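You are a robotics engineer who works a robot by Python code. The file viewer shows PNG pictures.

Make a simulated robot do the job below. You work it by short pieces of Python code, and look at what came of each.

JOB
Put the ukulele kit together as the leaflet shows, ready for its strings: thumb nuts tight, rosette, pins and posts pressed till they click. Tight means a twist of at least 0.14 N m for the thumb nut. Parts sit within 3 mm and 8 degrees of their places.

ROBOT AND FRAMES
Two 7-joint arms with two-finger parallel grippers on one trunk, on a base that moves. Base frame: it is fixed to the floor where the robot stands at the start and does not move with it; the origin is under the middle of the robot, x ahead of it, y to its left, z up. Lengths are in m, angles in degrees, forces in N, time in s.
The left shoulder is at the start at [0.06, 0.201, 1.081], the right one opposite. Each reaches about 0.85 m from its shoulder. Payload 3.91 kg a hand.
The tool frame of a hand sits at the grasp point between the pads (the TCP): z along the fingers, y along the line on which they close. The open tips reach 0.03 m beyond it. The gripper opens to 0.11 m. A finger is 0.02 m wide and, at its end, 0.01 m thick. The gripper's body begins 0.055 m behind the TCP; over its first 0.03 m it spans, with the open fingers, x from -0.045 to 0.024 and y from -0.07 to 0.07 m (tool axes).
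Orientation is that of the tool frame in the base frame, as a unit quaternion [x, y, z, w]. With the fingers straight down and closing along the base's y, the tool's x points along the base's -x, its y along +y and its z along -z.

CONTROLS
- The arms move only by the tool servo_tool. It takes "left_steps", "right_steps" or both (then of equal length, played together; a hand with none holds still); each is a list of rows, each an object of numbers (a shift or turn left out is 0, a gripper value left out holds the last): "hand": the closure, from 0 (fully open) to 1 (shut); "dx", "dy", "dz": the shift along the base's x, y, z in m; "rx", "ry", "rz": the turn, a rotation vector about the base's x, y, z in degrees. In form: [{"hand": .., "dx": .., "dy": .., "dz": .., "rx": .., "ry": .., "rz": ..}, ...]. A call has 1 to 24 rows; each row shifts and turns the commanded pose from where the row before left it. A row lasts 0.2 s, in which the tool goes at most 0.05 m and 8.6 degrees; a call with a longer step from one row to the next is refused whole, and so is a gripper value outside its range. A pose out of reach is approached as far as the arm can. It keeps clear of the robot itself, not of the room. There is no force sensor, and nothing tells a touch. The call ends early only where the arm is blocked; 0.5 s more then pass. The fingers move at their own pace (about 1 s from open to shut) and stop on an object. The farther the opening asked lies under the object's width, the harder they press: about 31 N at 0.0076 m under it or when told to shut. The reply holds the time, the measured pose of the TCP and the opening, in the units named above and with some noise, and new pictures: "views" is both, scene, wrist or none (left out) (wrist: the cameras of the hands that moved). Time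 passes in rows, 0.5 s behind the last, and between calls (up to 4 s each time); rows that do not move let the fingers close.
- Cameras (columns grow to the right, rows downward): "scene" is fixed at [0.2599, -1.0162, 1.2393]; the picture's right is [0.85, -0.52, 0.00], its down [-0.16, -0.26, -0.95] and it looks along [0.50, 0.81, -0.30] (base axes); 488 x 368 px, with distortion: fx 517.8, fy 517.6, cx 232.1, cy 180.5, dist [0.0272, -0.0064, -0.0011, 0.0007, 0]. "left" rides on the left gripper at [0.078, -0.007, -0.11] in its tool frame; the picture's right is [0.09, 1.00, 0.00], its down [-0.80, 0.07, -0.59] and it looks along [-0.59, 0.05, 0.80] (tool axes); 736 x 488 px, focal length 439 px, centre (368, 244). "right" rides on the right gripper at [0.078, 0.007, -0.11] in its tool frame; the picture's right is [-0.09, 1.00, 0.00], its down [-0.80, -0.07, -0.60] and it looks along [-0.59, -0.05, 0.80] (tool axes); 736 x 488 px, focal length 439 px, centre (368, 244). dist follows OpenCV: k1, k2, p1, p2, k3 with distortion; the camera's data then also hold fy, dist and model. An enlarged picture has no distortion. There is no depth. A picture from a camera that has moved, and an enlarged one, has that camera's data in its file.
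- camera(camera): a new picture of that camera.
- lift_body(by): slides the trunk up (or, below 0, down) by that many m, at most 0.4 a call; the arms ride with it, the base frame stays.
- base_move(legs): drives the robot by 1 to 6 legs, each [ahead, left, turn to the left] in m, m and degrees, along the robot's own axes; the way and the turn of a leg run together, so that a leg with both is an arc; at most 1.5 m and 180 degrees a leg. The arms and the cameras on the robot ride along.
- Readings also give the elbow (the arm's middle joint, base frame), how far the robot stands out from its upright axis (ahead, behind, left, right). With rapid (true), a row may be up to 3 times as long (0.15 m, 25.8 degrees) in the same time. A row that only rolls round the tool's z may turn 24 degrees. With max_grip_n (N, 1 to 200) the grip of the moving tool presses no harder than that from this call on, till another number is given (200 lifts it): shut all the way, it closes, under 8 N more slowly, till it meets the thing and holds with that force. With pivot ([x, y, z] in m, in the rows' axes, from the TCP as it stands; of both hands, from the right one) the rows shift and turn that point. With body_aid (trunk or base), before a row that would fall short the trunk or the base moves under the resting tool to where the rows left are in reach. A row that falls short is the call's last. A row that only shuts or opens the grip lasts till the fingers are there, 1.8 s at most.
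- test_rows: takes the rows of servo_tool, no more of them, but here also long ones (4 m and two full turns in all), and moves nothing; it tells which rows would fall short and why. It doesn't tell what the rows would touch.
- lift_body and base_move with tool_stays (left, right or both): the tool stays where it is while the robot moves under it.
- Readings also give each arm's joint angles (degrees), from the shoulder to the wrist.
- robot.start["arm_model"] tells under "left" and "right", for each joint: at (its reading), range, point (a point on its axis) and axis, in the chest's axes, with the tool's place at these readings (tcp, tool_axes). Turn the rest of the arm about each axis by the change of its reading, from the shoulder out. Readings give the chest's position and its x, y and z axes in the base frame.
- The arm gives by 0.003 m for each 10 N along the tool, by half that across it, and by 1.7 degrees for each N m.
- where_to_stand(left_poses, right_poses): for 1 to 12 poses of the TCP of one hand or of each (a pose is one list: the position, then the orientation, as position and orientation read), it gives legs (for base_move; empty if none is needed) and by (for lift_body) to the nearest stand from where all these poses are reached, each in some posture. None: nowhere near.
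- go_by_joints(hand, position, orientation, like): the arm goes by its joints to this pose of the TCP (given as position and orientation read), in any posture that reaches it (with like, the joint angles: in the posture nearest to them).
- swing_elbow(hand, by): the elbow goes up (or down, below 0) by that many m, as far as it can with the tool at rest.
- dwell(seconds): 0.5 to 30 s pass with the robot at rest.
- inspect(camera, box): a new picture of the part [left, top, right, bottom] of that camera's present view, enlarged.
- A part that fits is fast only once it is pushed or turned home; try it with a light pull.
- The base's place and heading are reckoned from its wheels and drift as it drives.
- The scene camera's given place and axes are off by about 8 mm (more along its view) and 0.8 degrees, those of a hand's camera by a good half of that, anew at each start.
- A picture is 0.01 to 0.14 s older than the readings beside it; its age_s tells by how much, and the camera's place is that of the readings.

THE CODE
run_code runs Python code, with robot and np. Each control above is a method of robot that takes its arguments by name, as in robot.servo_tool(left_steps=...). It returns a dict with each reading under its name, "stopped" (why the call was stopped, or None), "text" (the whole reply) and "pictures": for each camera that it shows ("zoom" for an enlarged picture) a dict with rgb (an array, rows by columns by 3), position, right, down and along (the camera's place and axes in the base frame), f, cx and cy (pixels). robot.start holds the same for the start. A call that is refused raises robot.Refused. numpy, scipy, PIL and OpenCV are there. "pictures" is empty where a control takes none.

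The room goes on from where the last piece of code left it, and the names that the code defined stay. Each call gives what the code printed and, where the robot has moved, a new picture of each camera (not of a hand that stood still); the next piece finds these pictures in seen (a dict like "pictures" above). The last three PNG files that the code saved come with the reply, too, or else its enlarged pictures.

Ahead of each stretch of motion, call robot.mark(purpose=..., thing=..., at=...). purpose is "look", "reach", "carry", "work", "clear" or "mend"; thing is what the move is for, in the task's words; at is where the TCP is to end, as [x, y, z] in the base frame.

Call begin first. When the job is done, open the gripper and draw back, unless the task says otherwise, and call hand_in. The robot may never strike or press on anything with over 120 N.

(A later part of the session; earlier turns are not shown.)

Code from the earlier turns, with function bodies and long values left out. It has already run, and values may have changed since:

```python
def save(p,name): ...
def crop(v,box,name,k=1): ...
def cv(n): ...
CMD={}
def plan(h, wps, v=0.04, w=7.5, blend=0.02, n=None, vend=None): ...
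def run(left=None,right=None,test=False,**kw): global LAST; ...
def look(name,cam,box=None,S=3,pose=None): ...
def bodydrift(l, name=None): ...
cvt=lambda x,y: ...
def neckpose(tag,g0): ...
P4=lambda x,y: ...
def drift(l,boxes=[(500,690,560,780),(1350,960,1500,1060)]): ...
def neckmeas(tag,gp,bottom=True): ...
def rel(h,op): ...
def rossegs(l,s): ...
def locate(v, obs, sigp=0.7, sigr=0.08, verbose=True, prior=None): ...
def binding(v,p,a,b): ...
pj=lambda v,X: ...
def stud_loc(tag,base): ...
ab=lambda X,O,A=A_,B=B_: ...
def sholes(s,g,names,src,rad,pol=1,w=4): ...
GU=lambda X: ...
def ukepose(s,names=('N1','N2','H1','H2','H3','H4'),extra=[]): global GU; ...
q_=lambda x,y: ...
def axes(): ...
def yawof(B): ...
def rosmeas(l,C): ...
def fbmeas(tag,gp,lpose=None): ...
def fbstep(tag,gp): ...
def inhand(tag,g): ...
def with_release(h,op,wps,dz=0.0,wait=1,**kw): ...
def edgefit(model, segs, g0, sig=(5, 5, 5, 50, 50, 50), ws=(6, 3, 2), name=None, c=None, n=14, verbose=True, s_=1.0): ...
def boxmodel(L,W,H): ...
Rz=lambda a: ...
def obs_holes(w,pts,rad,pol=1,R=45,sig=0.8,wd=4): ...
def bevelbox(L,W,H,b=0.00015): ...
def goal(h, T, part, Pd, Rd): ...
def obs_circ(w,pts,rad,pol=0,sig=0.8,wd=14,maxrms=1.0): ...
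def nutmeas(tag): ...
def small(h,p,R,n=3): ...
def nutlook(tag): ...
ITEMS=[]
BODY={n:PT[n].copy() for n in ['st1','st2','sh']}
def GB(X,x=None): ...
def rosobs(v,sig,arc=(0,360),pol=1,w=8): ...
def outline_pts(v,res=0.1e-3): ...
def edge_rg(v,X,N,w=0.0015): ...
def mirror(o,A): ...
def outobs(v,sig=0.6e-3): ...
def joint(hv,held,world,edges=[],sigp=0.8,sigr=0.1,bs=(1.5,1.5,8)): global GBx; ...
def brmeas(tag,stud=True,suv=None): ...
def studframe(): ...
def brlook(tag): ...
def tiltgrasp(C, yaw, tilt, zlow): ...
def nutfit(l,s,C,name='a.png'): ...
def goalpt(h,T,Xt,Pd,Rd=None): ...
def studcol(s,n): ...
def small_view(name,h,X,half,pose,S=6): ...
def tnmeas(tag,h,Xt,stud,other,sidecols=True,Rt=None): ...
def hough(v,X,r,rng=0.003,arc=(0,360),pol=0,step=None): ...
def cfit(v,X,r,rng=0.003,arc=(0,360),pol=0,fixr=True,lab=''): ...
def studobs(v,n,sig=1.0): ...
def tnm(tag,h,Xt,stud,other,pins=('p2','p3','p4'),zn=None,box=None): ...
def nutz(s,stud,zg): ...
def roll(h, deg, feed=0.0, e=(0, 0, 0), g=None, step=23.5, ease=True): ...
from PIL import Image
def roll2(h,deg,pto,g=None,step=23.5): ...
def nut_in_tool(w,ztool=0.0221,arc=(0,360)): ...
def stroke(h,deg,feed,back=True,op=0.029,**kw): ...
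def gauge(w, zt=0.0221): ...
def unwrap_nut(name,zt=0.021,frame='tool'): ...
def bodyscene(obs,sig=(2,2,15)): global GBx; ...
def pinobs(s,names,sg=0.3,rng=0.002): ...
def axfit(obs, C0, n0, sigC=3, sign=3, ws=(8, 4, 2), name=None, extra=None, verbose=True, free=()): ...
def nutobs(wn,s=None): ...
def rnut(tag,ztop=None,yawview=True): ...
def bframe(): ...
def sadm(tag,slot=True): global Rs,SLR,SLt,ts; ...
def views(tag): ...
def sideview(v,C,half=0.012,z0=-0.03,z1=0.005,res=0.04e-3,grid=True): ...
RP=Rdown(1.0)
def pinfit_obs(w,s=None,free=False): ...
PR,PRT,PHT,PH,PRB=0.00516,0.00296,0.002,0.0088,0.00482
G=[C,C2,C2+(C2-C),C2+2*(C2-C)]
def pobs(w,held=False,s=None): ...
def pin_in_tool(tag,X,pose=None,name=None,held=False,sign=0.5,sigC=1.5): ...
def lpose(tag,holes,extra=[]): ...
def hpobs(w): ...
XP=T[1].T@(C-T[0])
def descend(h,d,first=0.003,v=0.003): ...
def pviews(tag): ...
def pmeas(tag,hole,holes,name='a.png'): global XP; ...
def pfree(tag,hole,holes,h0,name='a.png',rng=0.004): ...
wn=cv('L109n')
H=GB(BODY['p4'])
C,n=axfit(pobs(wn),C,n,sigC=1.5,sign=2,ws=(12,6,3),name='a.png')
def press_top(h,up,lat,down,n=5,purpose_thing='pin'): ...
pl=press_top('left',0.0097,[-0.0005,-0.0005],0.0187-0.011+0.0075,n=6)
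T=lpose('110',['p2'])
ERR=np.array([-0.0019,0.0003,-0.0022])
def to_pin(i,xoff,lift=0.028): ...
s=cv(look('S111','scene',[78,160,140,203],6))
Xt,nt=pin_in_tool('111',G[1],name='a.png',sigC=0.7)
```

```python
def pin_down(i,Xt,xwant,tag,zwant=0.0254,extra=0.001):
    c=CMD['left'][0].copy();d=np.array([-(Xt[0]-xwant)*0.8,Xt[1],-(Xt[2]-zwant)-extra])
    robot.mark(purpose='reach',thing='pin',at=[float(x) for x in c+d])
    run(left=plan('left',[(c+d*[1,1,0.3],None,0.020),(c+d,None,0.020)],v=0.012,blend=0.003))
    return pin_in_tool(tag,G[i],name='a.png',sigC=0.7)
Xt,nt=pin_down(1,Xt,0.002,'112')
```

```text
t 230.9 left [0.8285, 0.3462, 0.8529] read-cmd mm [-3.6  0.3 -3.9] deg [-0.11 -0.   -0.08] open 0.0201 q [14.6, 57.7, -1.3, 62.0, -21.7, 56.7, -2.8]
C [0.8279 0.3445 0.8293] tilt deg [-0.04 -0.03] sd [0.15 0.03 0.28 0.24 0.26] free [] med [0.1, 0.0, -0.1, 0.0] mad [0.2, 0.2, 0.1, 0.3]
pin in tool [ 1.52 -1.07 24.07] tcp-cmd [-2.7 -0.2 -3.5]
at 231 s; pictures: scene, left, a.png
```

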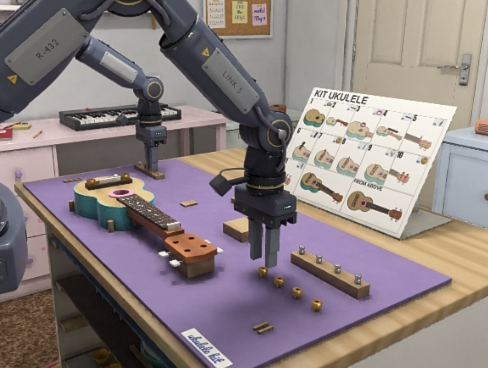

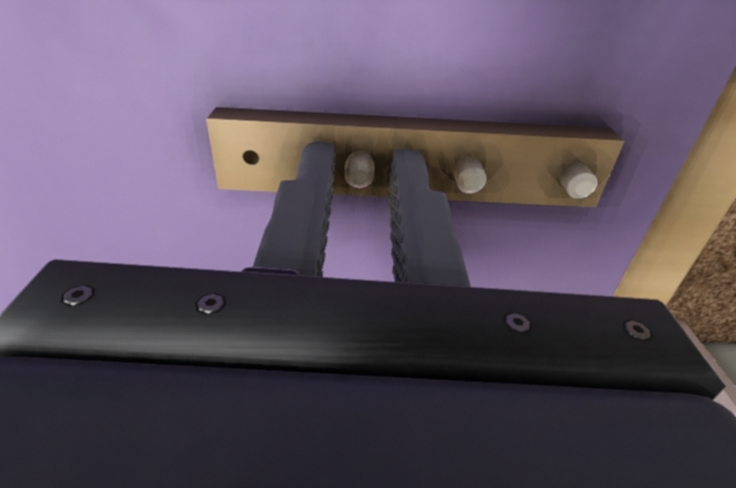

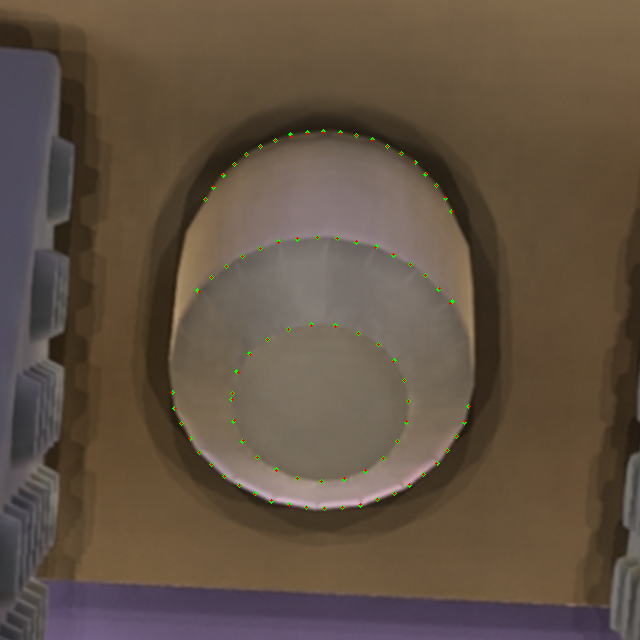

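```python
def pin_take(Xt,hole,zwant=0.0255,dead=0.0004):
    global XP
    c=CMD['left'][0].copy();R_=CMD['left'][1];dz=zwant-Xt[2];dz=dz if abs(dz)>dead else 0;dy=Xt[1]*0.7 if abs(Xt[1])>0.0005 else 0
    g=c+[0,dy,dz]
    run(left=([(g,R_,CMD['left'][2])] if dz or dy else [])+[(g,R_,1.0)])
    XP=np.array([Xt[0],0,Xt[2]+dz])
    hov=GB(BODY[hole])+[0,0,0.004+0.0184]-RP.apply(XP)+[0.0014,-0.0010,0.0008]
    pl=[(g+[0,0,0.005],R_,1.0),(g+[0,0,0.018],R_,1.0)];old=CMD['left'];CMD['left']=list(pl[-1])
    pl+=plan('left',[(g+[-0.006,-0.005,0.05],None,None),(hov+[0.03,0.03,0.018],None,None),(hov+[0,0,0.012],None,None),(hov,None,None)],blend=0.012);CMD['left']=old
    run(left=pl,test=True);robot.mark(purpose='carry',thing='pin',at=[float(x) for x in hov]);run(left=pl)
pin_take(Xt,'p1')
pviews('113');save(cv('L113n'),'c.png')
```

```text
t 231.8 left [0.8303, 0.3454, 0.8562] read-cmd mm [-1.8  0.3 -2. ] deg [-0.11 -0.   -0.08] open 0.0087 q [14.5, 57.6, -1.3, 61.8, -21.7, 57.0, -2.7]
12 every row is in reach
t 234.8 left [0.6137, 0.1524, 0.9196] read-cmd mm [-3.6 -0.2 -2.6] deg [-0.11 -0.   -0.08] open 0.0087 q [-13.3, 30.5, -3.7, 119.5, -30.1, 37.4, 36.3]
at 235 s; pictures: scene, left, b.png, c.png
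```

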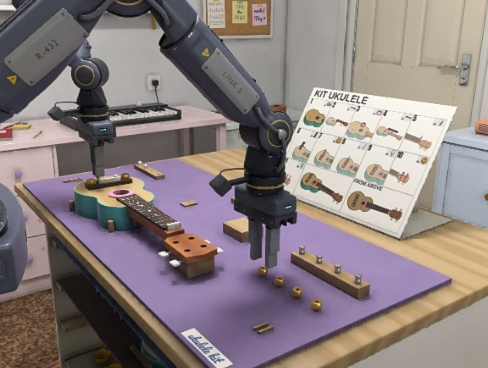

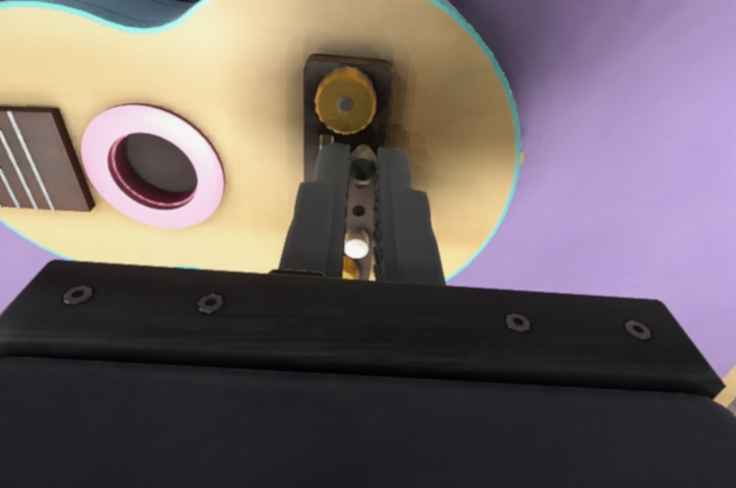

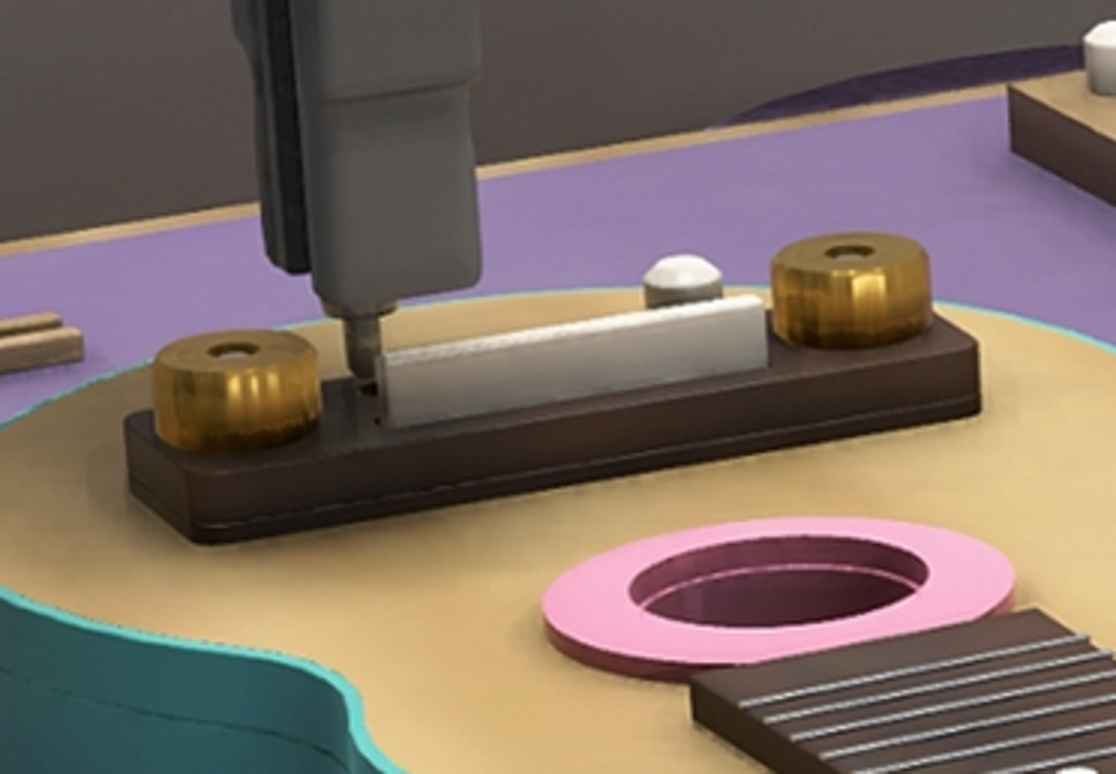

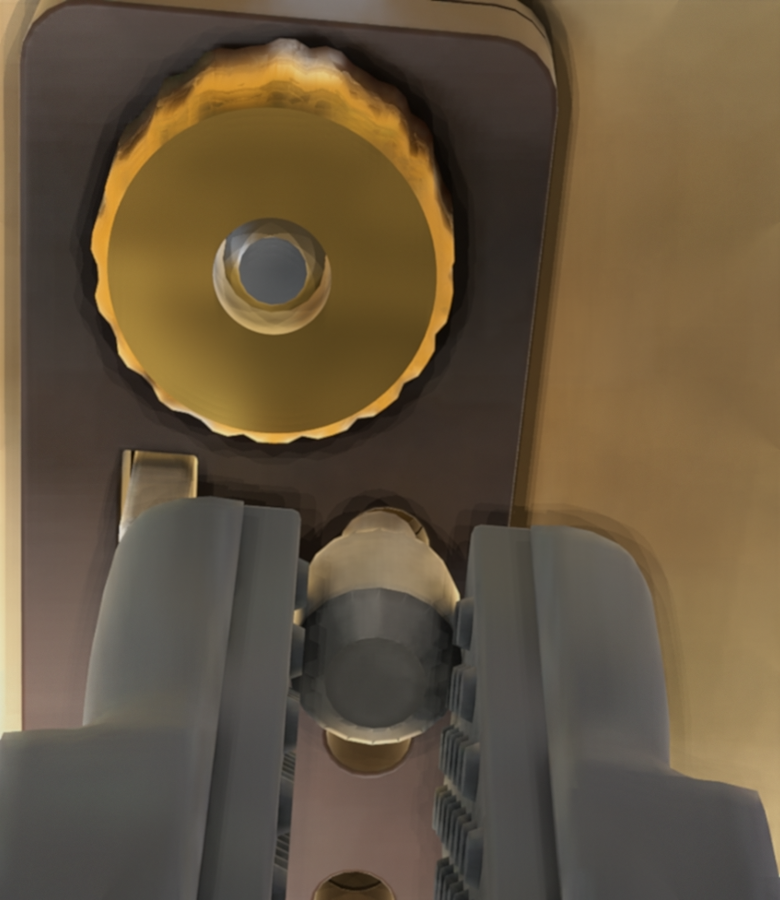

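```python
def lpose(tag,holes,stud=False):
    w=cv('L'+tag);wn=cv('L'+tag+'n');s=cv('S'+tag)
    ob=[rosobs(s,0.4,w=4)]+[(wn,BODY[n],cfit(wn,GB(BODY[n]),0.00293,rng=0.003,pol=-1,lab=n)['uv'],0.7) for n in holes]
    if stud: ob+=[(wn,BODY['st1'],cfit(wn,GB(BODY['st1']),0.002,rng=0.003,lab='st1')['uv'],1.0)]
    return joint('L'+tag,[],ob,outobs(w),bs=(0.3,0.3,2))
def pmeas(tag,hole,holes,stud=False,name='a.png',sigC=1.0):
    T=lpose(tag,holes,stud);ITEMS.clear();wn=cv('L'+tag+'n')
    X0=T[0]+T[1]@XP;X0=hough(wn,X0,PR,0.002,(215,325),0)
    C,n=axfit(hpobs(wn),X0,[0,0,1],sigC=sigC,sign=2.5,ws=(12,6,3),name=name);H=GB(BODY[hole])
    Xt=T[1].T@(C-T[0]);tip=(C-n*0.0184-H)*1000
    print('tool',(Xt*1000).round(2),'shoulder-hole',((C-H)*1000).round(2),'tip',tip.round(2),'fingertips over bridge',round((T[0][2]-0.0307-0.8735)*1000,2));return T,C,n,Xt
T,C,n,Xt=pmeas('113','p1',[],True)
s=cv('S113');Image.fromarray(sideview(s,C,0.010,-0.024,0.001,0.03e-3)).save('c.png')
```

```text
tcp [0.6144 0.1532 0.9199] corr [ 0.07  0.47 -0.   -0.66  0.32 -0.46] tcp-cmd [-2.96  0.6  -2.29] body [  1.53   0.54 -33.31] res/sig [0.1, 0.4, 0.1, 0.2] edges 42 0.19
C [0.6122 0.1532 0.8942] tilt deg [0.18 0.22] sd [0.15 0.03 0.3  0.24 0.32] free [] med [0.1, 0.0, -0.1, 0.1, 0.0] mad [0.2, 0.2, 0.1, 0.2, 0.3]
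tool [ 2.17  0.03 25.66] shoulder-hole [-2.16 -0.47 20.75] tip [-2.21 -0.54  2.35] fingertips over bridge 15.68
at 235 s; pictures: a.png, c.png
```

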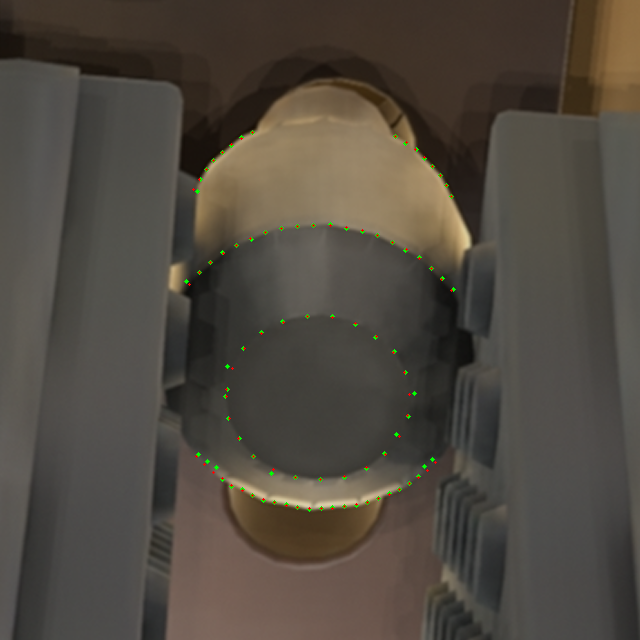

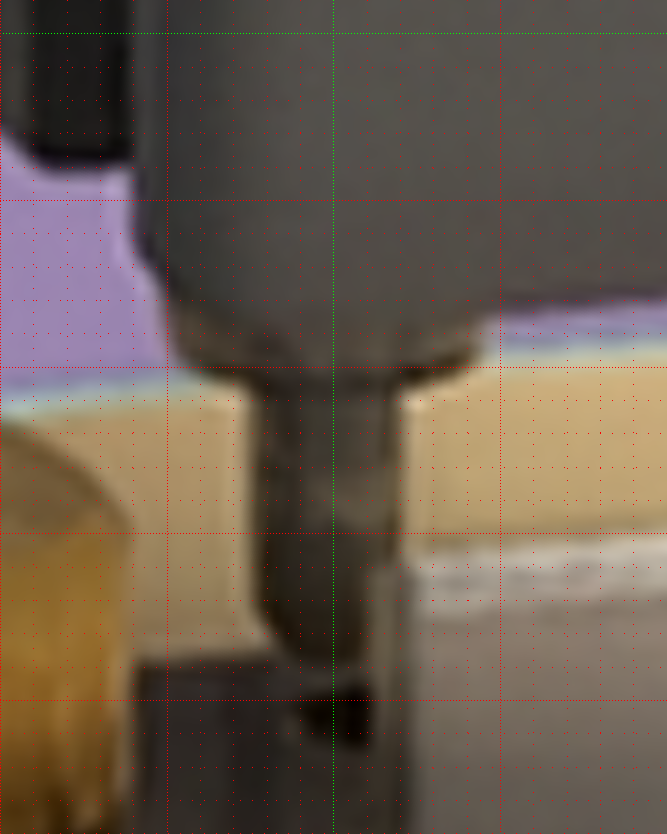

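```python
XP=Xt
c=CMD['left'][0].copy();R_=CMD['left'][1];g=c+[0.0017,0.0003,-0.0013]
run(left=small('left',g,R_,3))
pviews('114');T,C,n,Xt=pmeas('114','p1',[],True)
```

```text
t 235.9 left [0.6175, 0.1531, 0.919] read-cmd mm [-1.5  0.2 -1.9] deg [-0.11 -0.   -0.08] open 0.0087 q [-13.0, 30.9, -3.7, 119.0, -30.1, 37.4, 36.0]
tcp [0.6174 0.1537 0.9188] corr [ 0.35  1.02 -0.49 -1.17 -0.12 -0.2 ] tcp-cmd [-1.63  0.74 -2.03] body [  1.48   0.5  -32.91] res/sig [0.1, 0.5, 0.3, 0.1] edges 44 0.21
C [0.6152 0.1536 0.8931] tilt deg [0.21 0.2 ] sd [0.15 0.03 0.29 0.23 0.31] free [] med [0.1, -0.0, -0.1, 0.1, 0.0] mad [0.2, 0.3, 0.1, 0.2, 0.3]
tool [ 2.15  0.02 25.71] shoulder-hole [ 0.92 -0.   19.66] tip [ 0.86 -0.06  1.26] fingertips over bridge 14.64
at 236 s; pictures: scene, left, b.png, a.png
```

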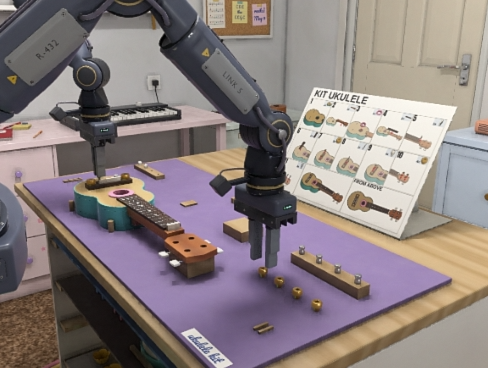

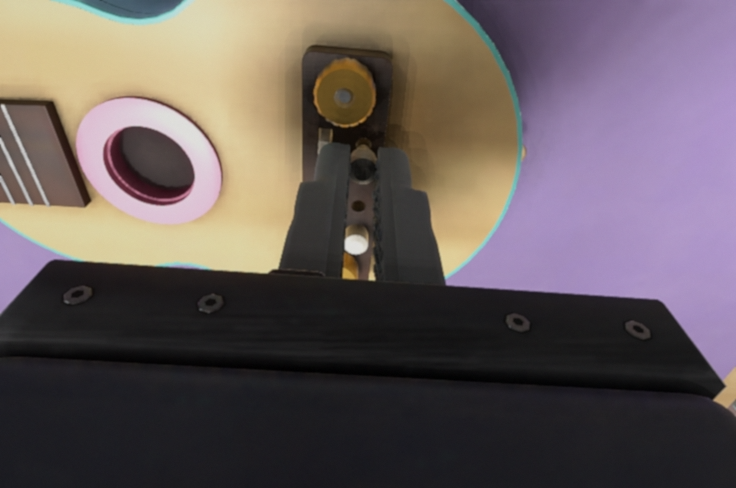

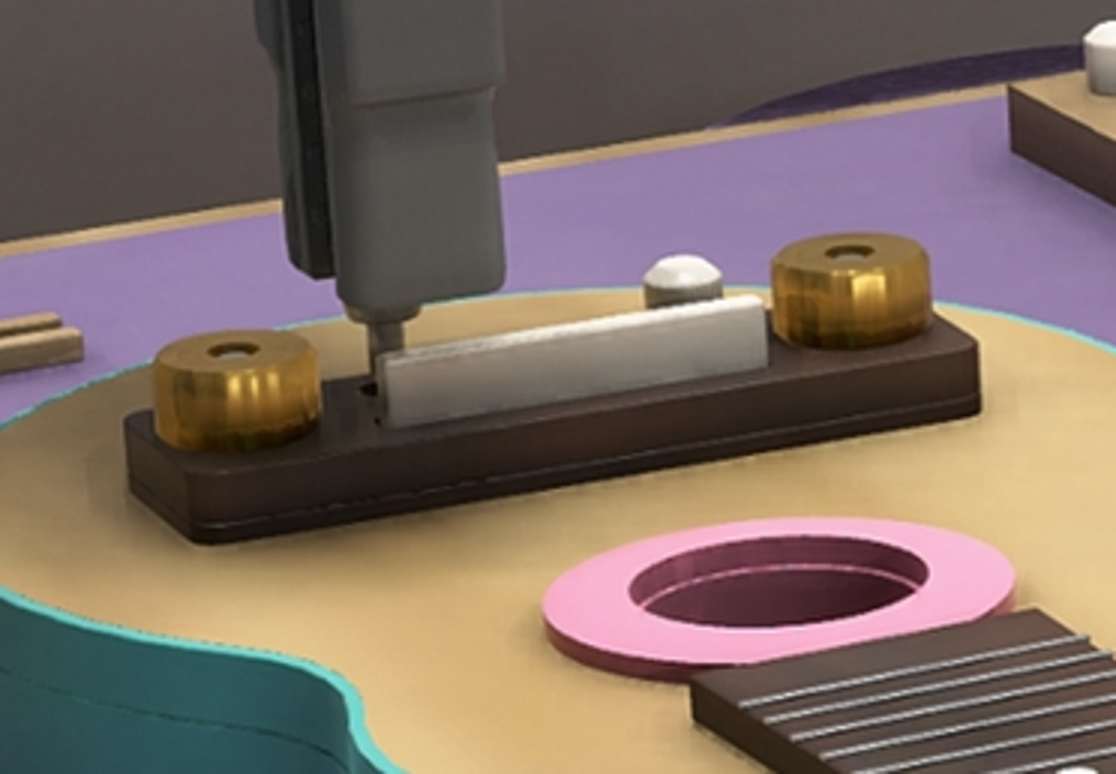

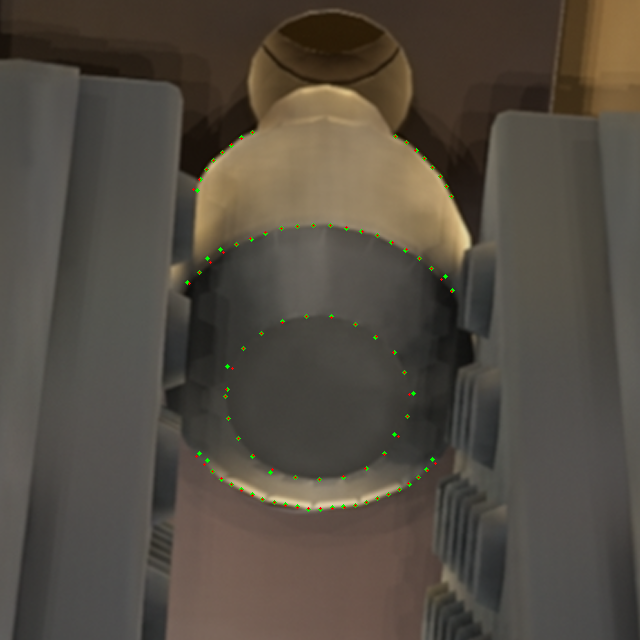

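```python
pl=descend('left',[-0.0007,0.0,-0.0056],first=0.0015,v=0.002)
robot.mark(purpose='carry',thing='pin',at=[float(x) for x in pl[-1][0]])
run(left=pl)
pviews('115');T,C,n,Xt=pmeas('115','p1',[],True)
```

```text
t 237.2 left [0.6159, 0.1527, 0.9131] read-cmd mm [-2.4 -0.2 -2.2] deg [-0.    0.23 -0.08] open 0.0087 q [-13.0, 31.7, -4.0, 119.0, -30.3, 36.8, 36.3]
tcp [0.6167 0.1535 0.9141] corr [0.54 0.59 1.22 0.1  0.66 0.13] tcp-cmd [-1.67  0.58 -1.16] body [  1.5    0.46 -32.66] res/sig [-0.1, 0.4, -0.1, 0.4] edges 39 0.19
C [0.6145 0.1536 0.8884] tilt deg [0.54 0.02] sd [0.14 0.03 0.28 0.24 0.27] free [] med [0.0, 0.1, -0.0, 0.1, -0.0] mad [0.2, 0.2, 0.1, 0.2, 0.3]
tool [ 2.12  0.08 25.75] shoulder-hole [ 0.12  0.04 14.9 ] tip [-0.06  0.03 -3.49] fingertips over bridge 9.91
at 237 s; pictures: scene, left, b.png, a.png
```

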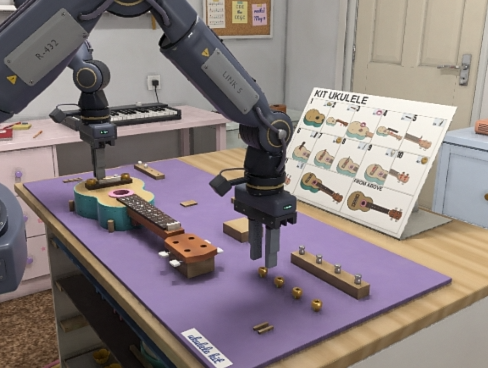

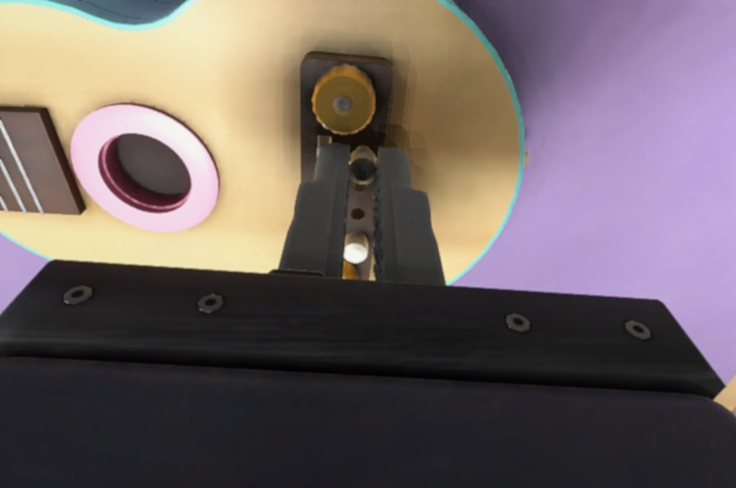

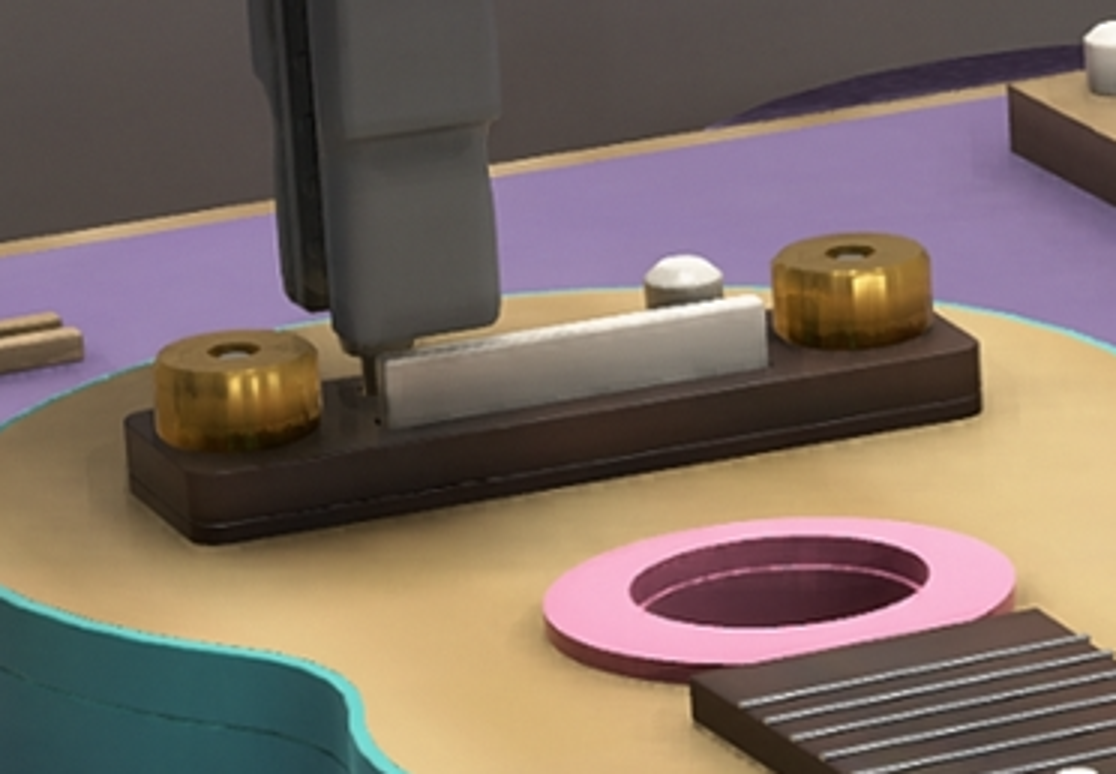

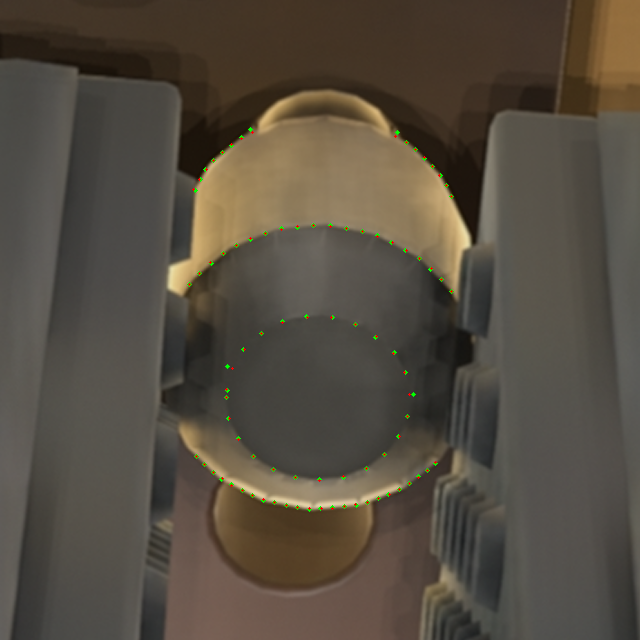

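```python
def pin_press(T,C,hole,tag,lat=(0,0)):
    H=GB(BODY[hole]);ft=T[0][2]-0.0307-0.8735;top=C[2]+PHT-0.8735
    up=top+0.0025-ft;c,R_,_=CMD['left']
    robot.mark(purpose='work',thing='pin',at=[float(x) for x in np.r_[c[:2],0.8735+0.0108+0.0307]])
    run(left=rel('left',0.016))
    zc=0.8735+0.0108+0.0307-0.0066   # about 23 N
    pl=press_top('left',up,lat,c[2]+up-zc,n=6);run(left=pl)
    look('L'+tag,'left',[100,0,600,290],2);look('L'+tag+'n','left',[300,60,430,210],6,pose='L'+tag);look('S'+tag,'scene',[78,160,140,203],6)
    T=lpose(tag,[],hole!='p4');ITEMS.clear();print('fingertips over bridge',round((T[0][2]-0.0307-0.8735)*1000,2),((T[0]-H)*1000).round(1));return T
T=pin_press(T,C,'p1','116')
```

```text
t 238.2 left [0.6162, 0.1537, 0.9134] read-cmd mm [-2.1  0.8 -1.9] deg [-0.    0.34 -0.08] open 0.0156 q [-12.9, 31.8, -4.0, 119.0, -30.3, 36.7, 36.2]
t 241.0 left [0.6175, 0.1531, 0.9132] read-cmd mm [-0.8  0.2  4.8] deg [-0.34 -0.23 -0.08] open 0.0 q [-12.9, 31.7, -4.1, 119.1, -30.4, 36.3, 36.1]
tcp [0.6174 0.1534 0.9144] corr [-0.5   0.68  0.46  0.09  0.62 -0.03] tcp-cmd [-0.97  0.46  5.95] body [  1.53   0.46 -32.68] res/sig [0.1, 0.4, -0.1, 0.2] edges 38 0.17
fingertips over bridge 10.15 [ 3.  -0.1 40.9]
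at 241 s; pictures: scene, left, 1276_zoom.png, 1277_zoom.png, 1279_zoom.png
```

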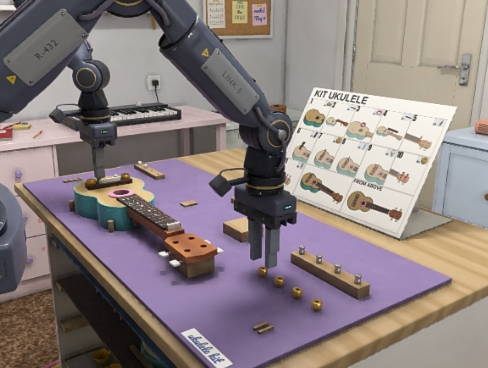

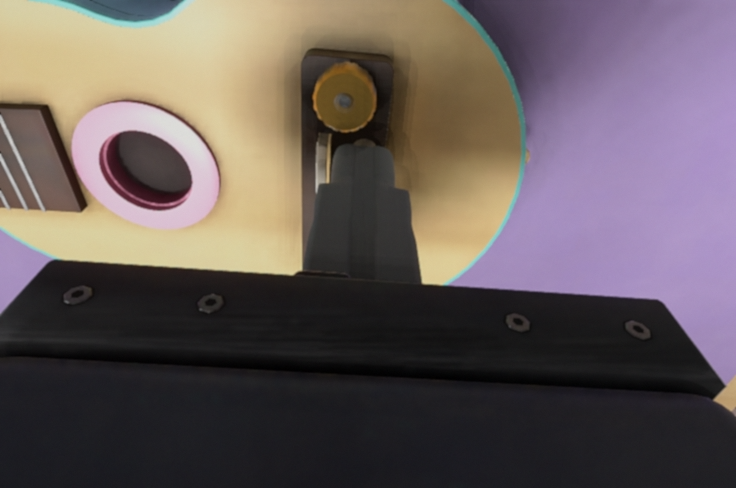

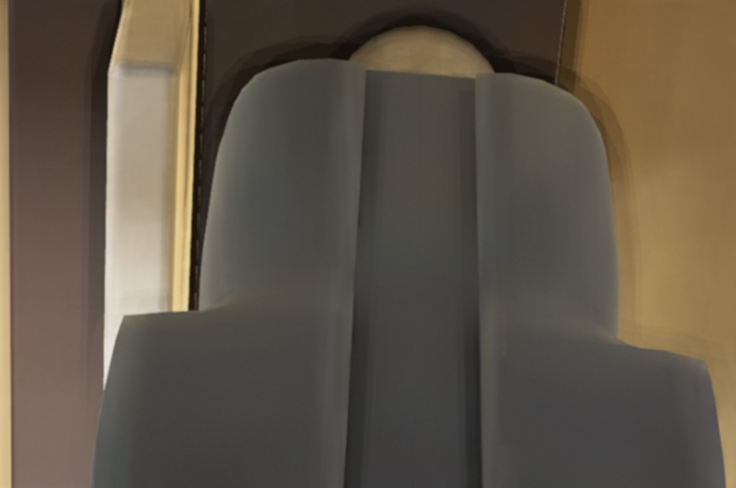

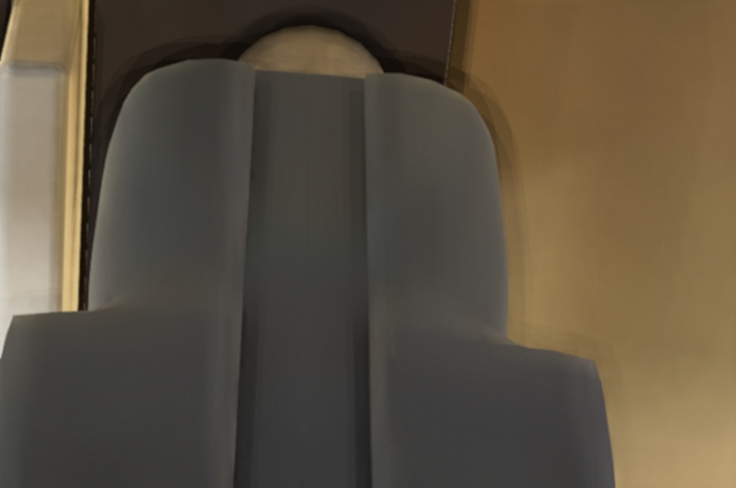

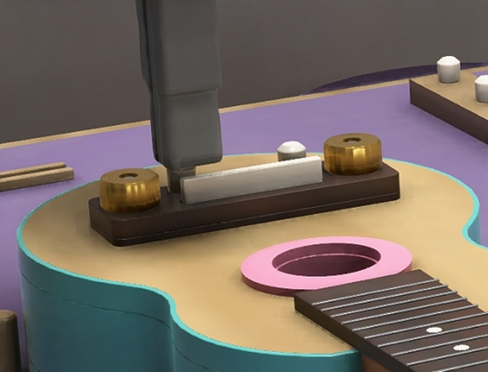

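```python
ERR=np.array([-0.00145,0.0003,-0.00305])
def to_pin2(i,xtool,tag):
    c=CMD['left'][0].copy();g=G[i]+[xtool,0,0.0255]-ERR
    pl=plan('left',[(c+[0,0,0.012],None,0.0),(c+[0,0,0.028],None,0.020),(g+[-0.04,-0.04,0.068],None,None),(g+[0,0,0.026],None,None),(g+[0,0,0.012],None,None)],blend=0.015)
    pl+=[(g+[0,0,0.005],)+pl[-1][1:],(g,)+pl[-1][1:]]
    run(left=pl,test=True);robot.mark(purpose='reach',thing='pin',at=[float(x) for x in g]);run(left=pl)
    s=cv(look('S'+tag,'scene',[78,160,140,203],6));crop(s,[0,0,372,258],'b.png',3)
    Image.fromarray(np.hstack([sideview(s,GB(BODY[n]),0.007,0.002,0.015,0.03e-3) for n in ['p1','p2','p3','p4']])).save('c.png')
    return pin_in_tool(tag,G[i],name='a.png',sigC=0.7)
Xt,nt=to_pin2(2,-0.001,'117')
```

```text
13 every row is in reach
t 244.1 left [0.8246, 0.3864, 0.8562] read-cmd mm [-3.   1.4 -1.6] deg [-0.23 -0.12 -0.2 ] open 0.02 q [18.8, 57.3, -0.5, 59.3, -21.6, 58.3, -7.4]
C [0.8266 0.385  0.8297] tilt deg [0.02 0.08] sd [0.16 0.03 0.29 0.25 0.26] free [] med [-0.0, 0.0, -0.1, -0.1] mad [0.2, 0.2, 0.2, 0.3]
pin in tool [-1.11 -1.31 26.02] tcp-cmd [-2.2  1.4 -2.1]
at 244 s; pictures: scene, left, b.png, c.png, a.png
```

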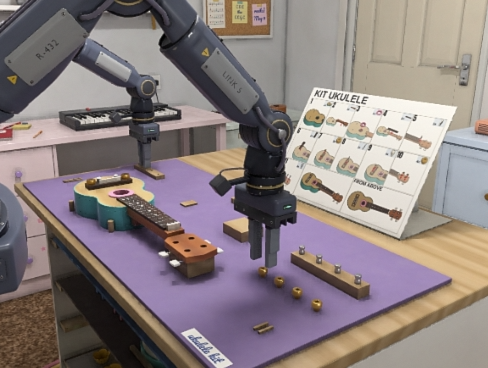

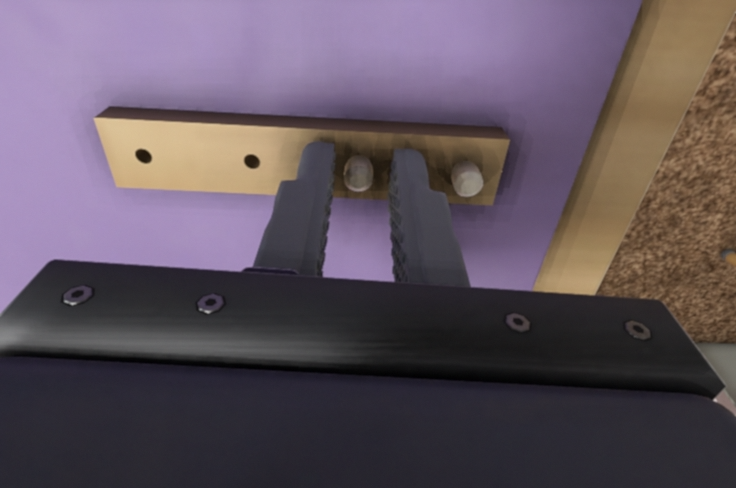

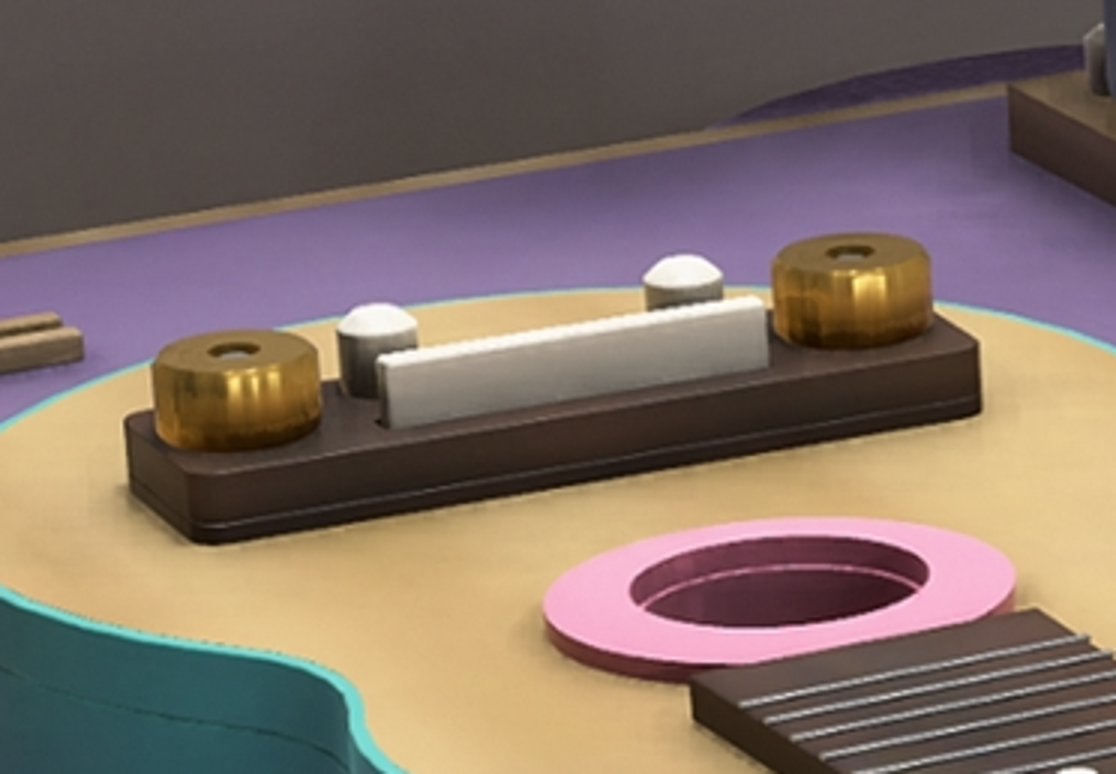

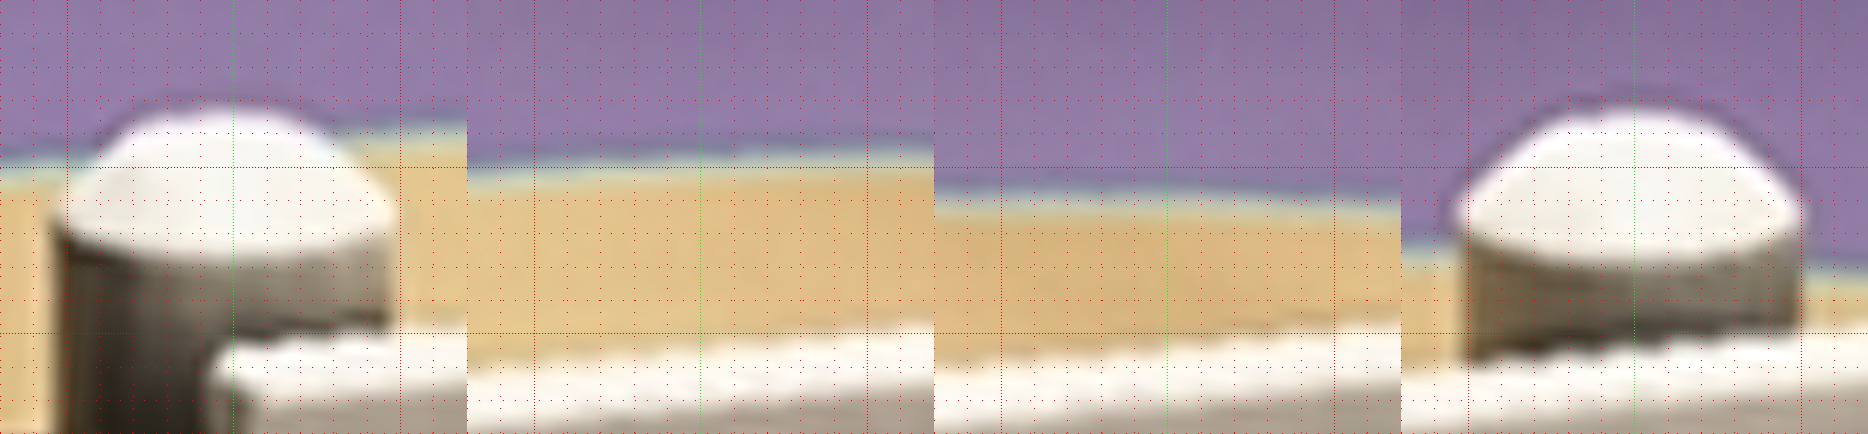

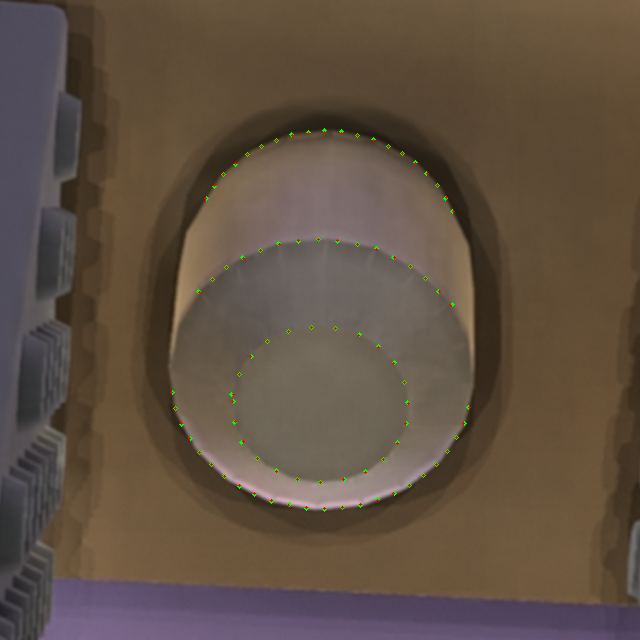

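```python
EB=np.array([-0.0017,0.00075,-0.0013])
def pin_take(Xt,hole,zwant=0.0256,dead=0.0006):
    global XP
    c=CMD['left'][0].copy();R_=CMD['left'][1];dz=zwant-Xt[2];dz=dz*0.7 if abs(dz)>dead else 0;dy=Xt[1]*0.5 if abs(Xt[1])>0.0007 else 0
    g=c+[0,dy,dz]
    run(left=([(g,R_,CMD['left'][2])] if dz or dy else [])+[(g,R_,1.0)])
    XP=np.array([Xt[0],0,Xt[2]+dz])
    hov=GB(BODY[hole])+[0,0,0.0035+0.0184]-RP.apply(XP)-EB
    pl=[(g+[0,0,0.005],R_,1.0),(g+[0,0,0.018],R_,1.0)];old=CMD['left'];CMD['left']=list(pl[-1])
    pl+=plan('left',[(g+[-0.006,-0.005,0.05],None,None),(hov+[0.03,0.035,0.02],None,None),(hov+[0,0,0.016],None,None),(hov+[0,0,0.004],None,None)],blend=0.012);CMD['left']=old
    pl+=[(hov,R_,1.0)]
    run(left=pl,test=True);robot.mark(purpose='carry',thing='pin',at=[float(x) for x in hov]);run(left=pl)
pin_take(Xt,'p3')
pviews('118');T,C,n,Xt=pmeas('118','p3',['p2']);save(cv('L118n'),'c.png')
```

```text
t 245.0 left [0.8265, 0.3859, 0.8551] read-cmd mm [-1.1  1.5 -2.7] deg [-0.23 -0.12 -0.2 ] open 0.009 q [18.7, 57.4, -0.5, 59.2, -21.5, 58.5, -7.4]
13 every row is in reach
t 247.9 left [0.6413, 0.154, 0.9193] read-cmd mm [-1.6  0.8 -3.4] deg [-0.23 -0.12 -0.2 ] open 0.009 q [-11.5, 33.1, -2.8, 114.0, -29.0, 39.8, 33.7]
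tcp [0.6416 0.154  0.92  ] corr [-0.16 -0.42  0.93 -0.83 -0.07  0.67] tcp-cmd [-1.22  0.77 -2.66] body [  1.6    0.54 -33.38] res/sig [-0.0, 0.2, -0.0, -0.0] edges 45 0.26
C [0.6423 0.154  0.8938] tilt deg [0.15 2.71] sd [0.17 0.03 0.32 0.24 0.3 ] free [] med [0.0, 0.1, -0.1, 0.1, -0.1] mad [0.5, 0.3, 0.1, 0.2, 0.2]
tool [-0.6   0.13 26.22] shoulder-hole [-0.08 -0.07 20.34] tip [-0.13 -0.94  1.96] fingertips over bridge 15.83
at 248 s; pictures: scene, left, b.png, a.png, c.png
```

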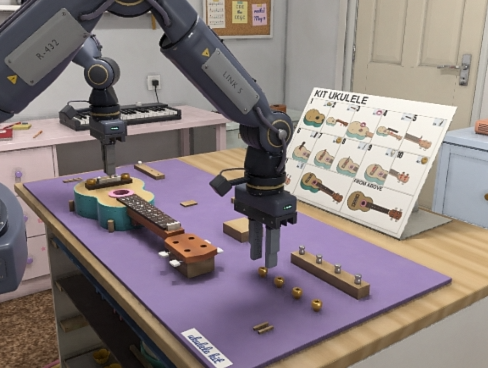

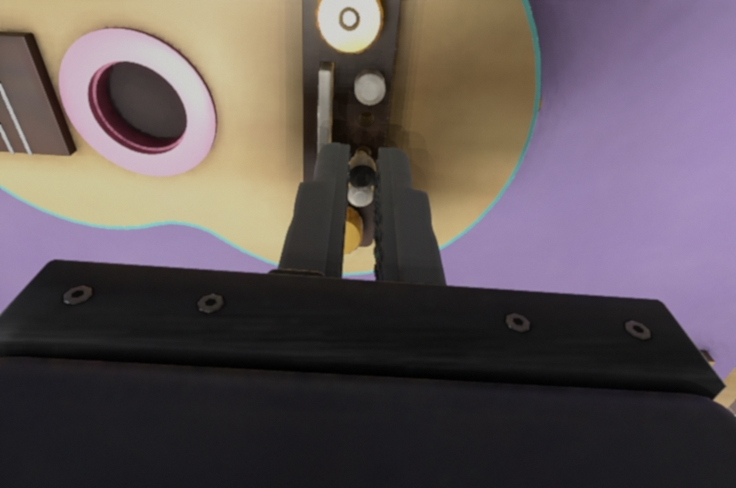

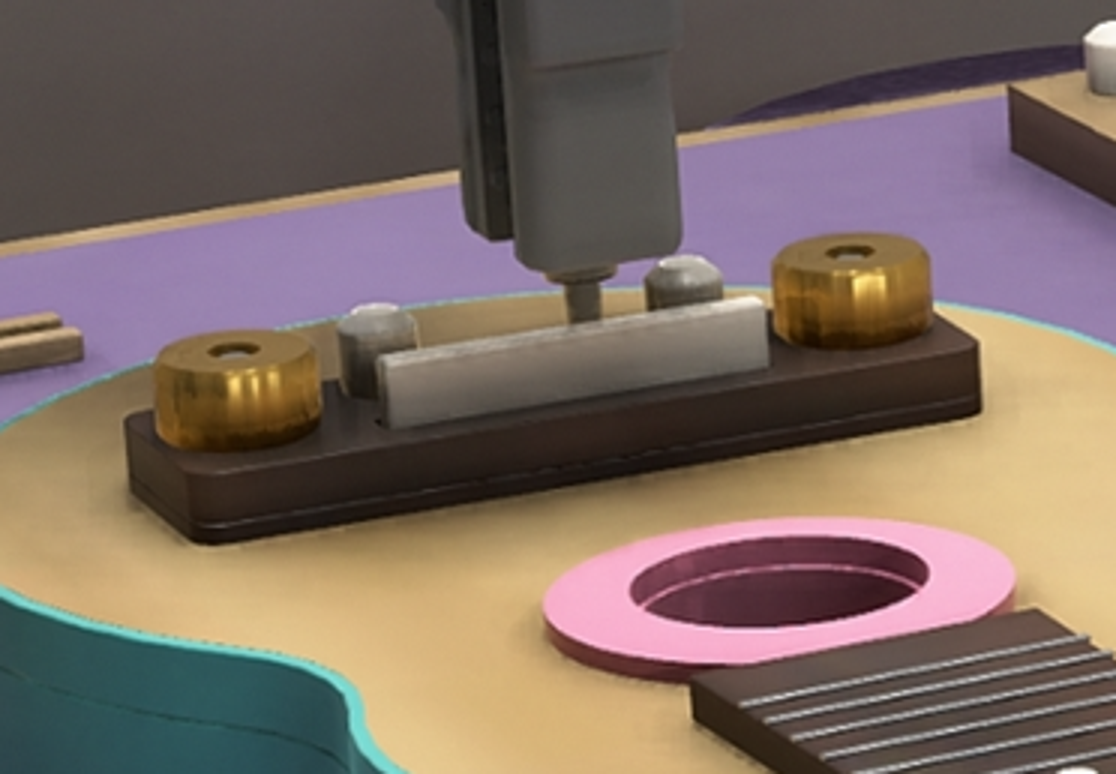

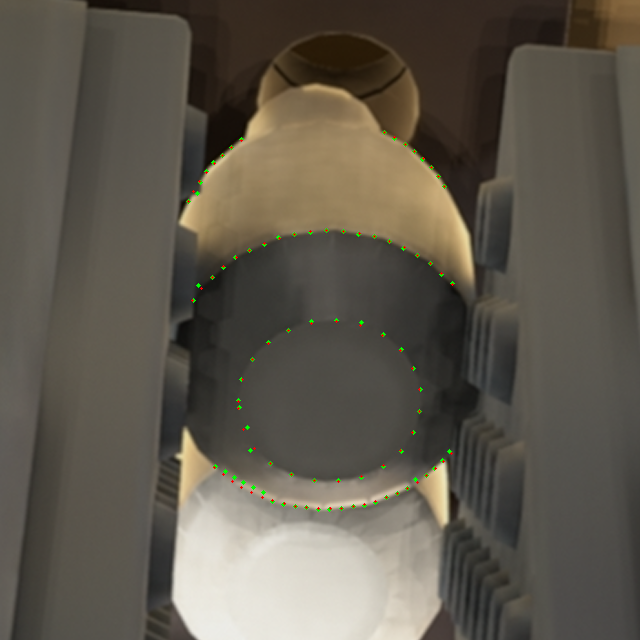

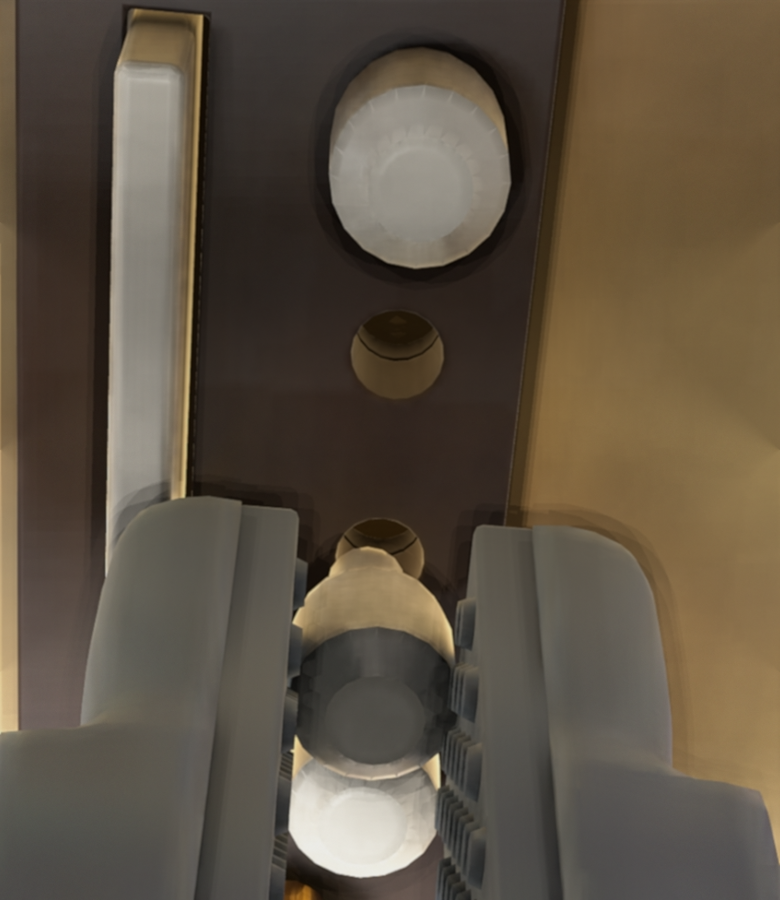

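```python
XP=Xt
pl=descend('left',[0.0003,0.0007,-0.0068],first=0.0016,v=0.002)
robot.mark(purpose='carry',thing='pin',at=[float(x) for x in pl[-1][0]])
run(left=pl)
pviews('119');T,C,n,Xt=pmeas('119','p3',['p2'])
```

```text
t 249.2 left [0.6414, 0.1552, 0.9143] read-cmd mm [-1.8  1.3 -1.6] deg [-0.23 -0.12 -0.2 ] open 0.009 q [-11.3, 33.7, -3.0, 114.0, -29.3, 39.0, 33.7]
tcp [0.6421 0.155  0.9155] corr [-0.05 -0.07  0.26 -0.43  0.25 -0.07] tcp-cmd [-1.1   1.05 -0.44] body [  1.63   0.58 -33.21] res/sig [-0.0, 0.2, 0.0, 0.1] edges 44 0.25
C [0.6426 0.155  0.8894] tilt deg [0.97 2.79] sd [0.16 0.03 0.3  0.25 0.29] free [] med [0.1, -0.0, -0.1, 0.0, -0.1] mad [0.2, 0.2, 0.2, 0.2, 0.3]
tool [-0.56  0.13 26.06] shoulder-hole [ 0.27  0.88 15.92] tip [-0.04 -0.02 -2.46] fingertips over bridge 11.26
at 249 s; pictures: scene, left, b.png, a.png
```

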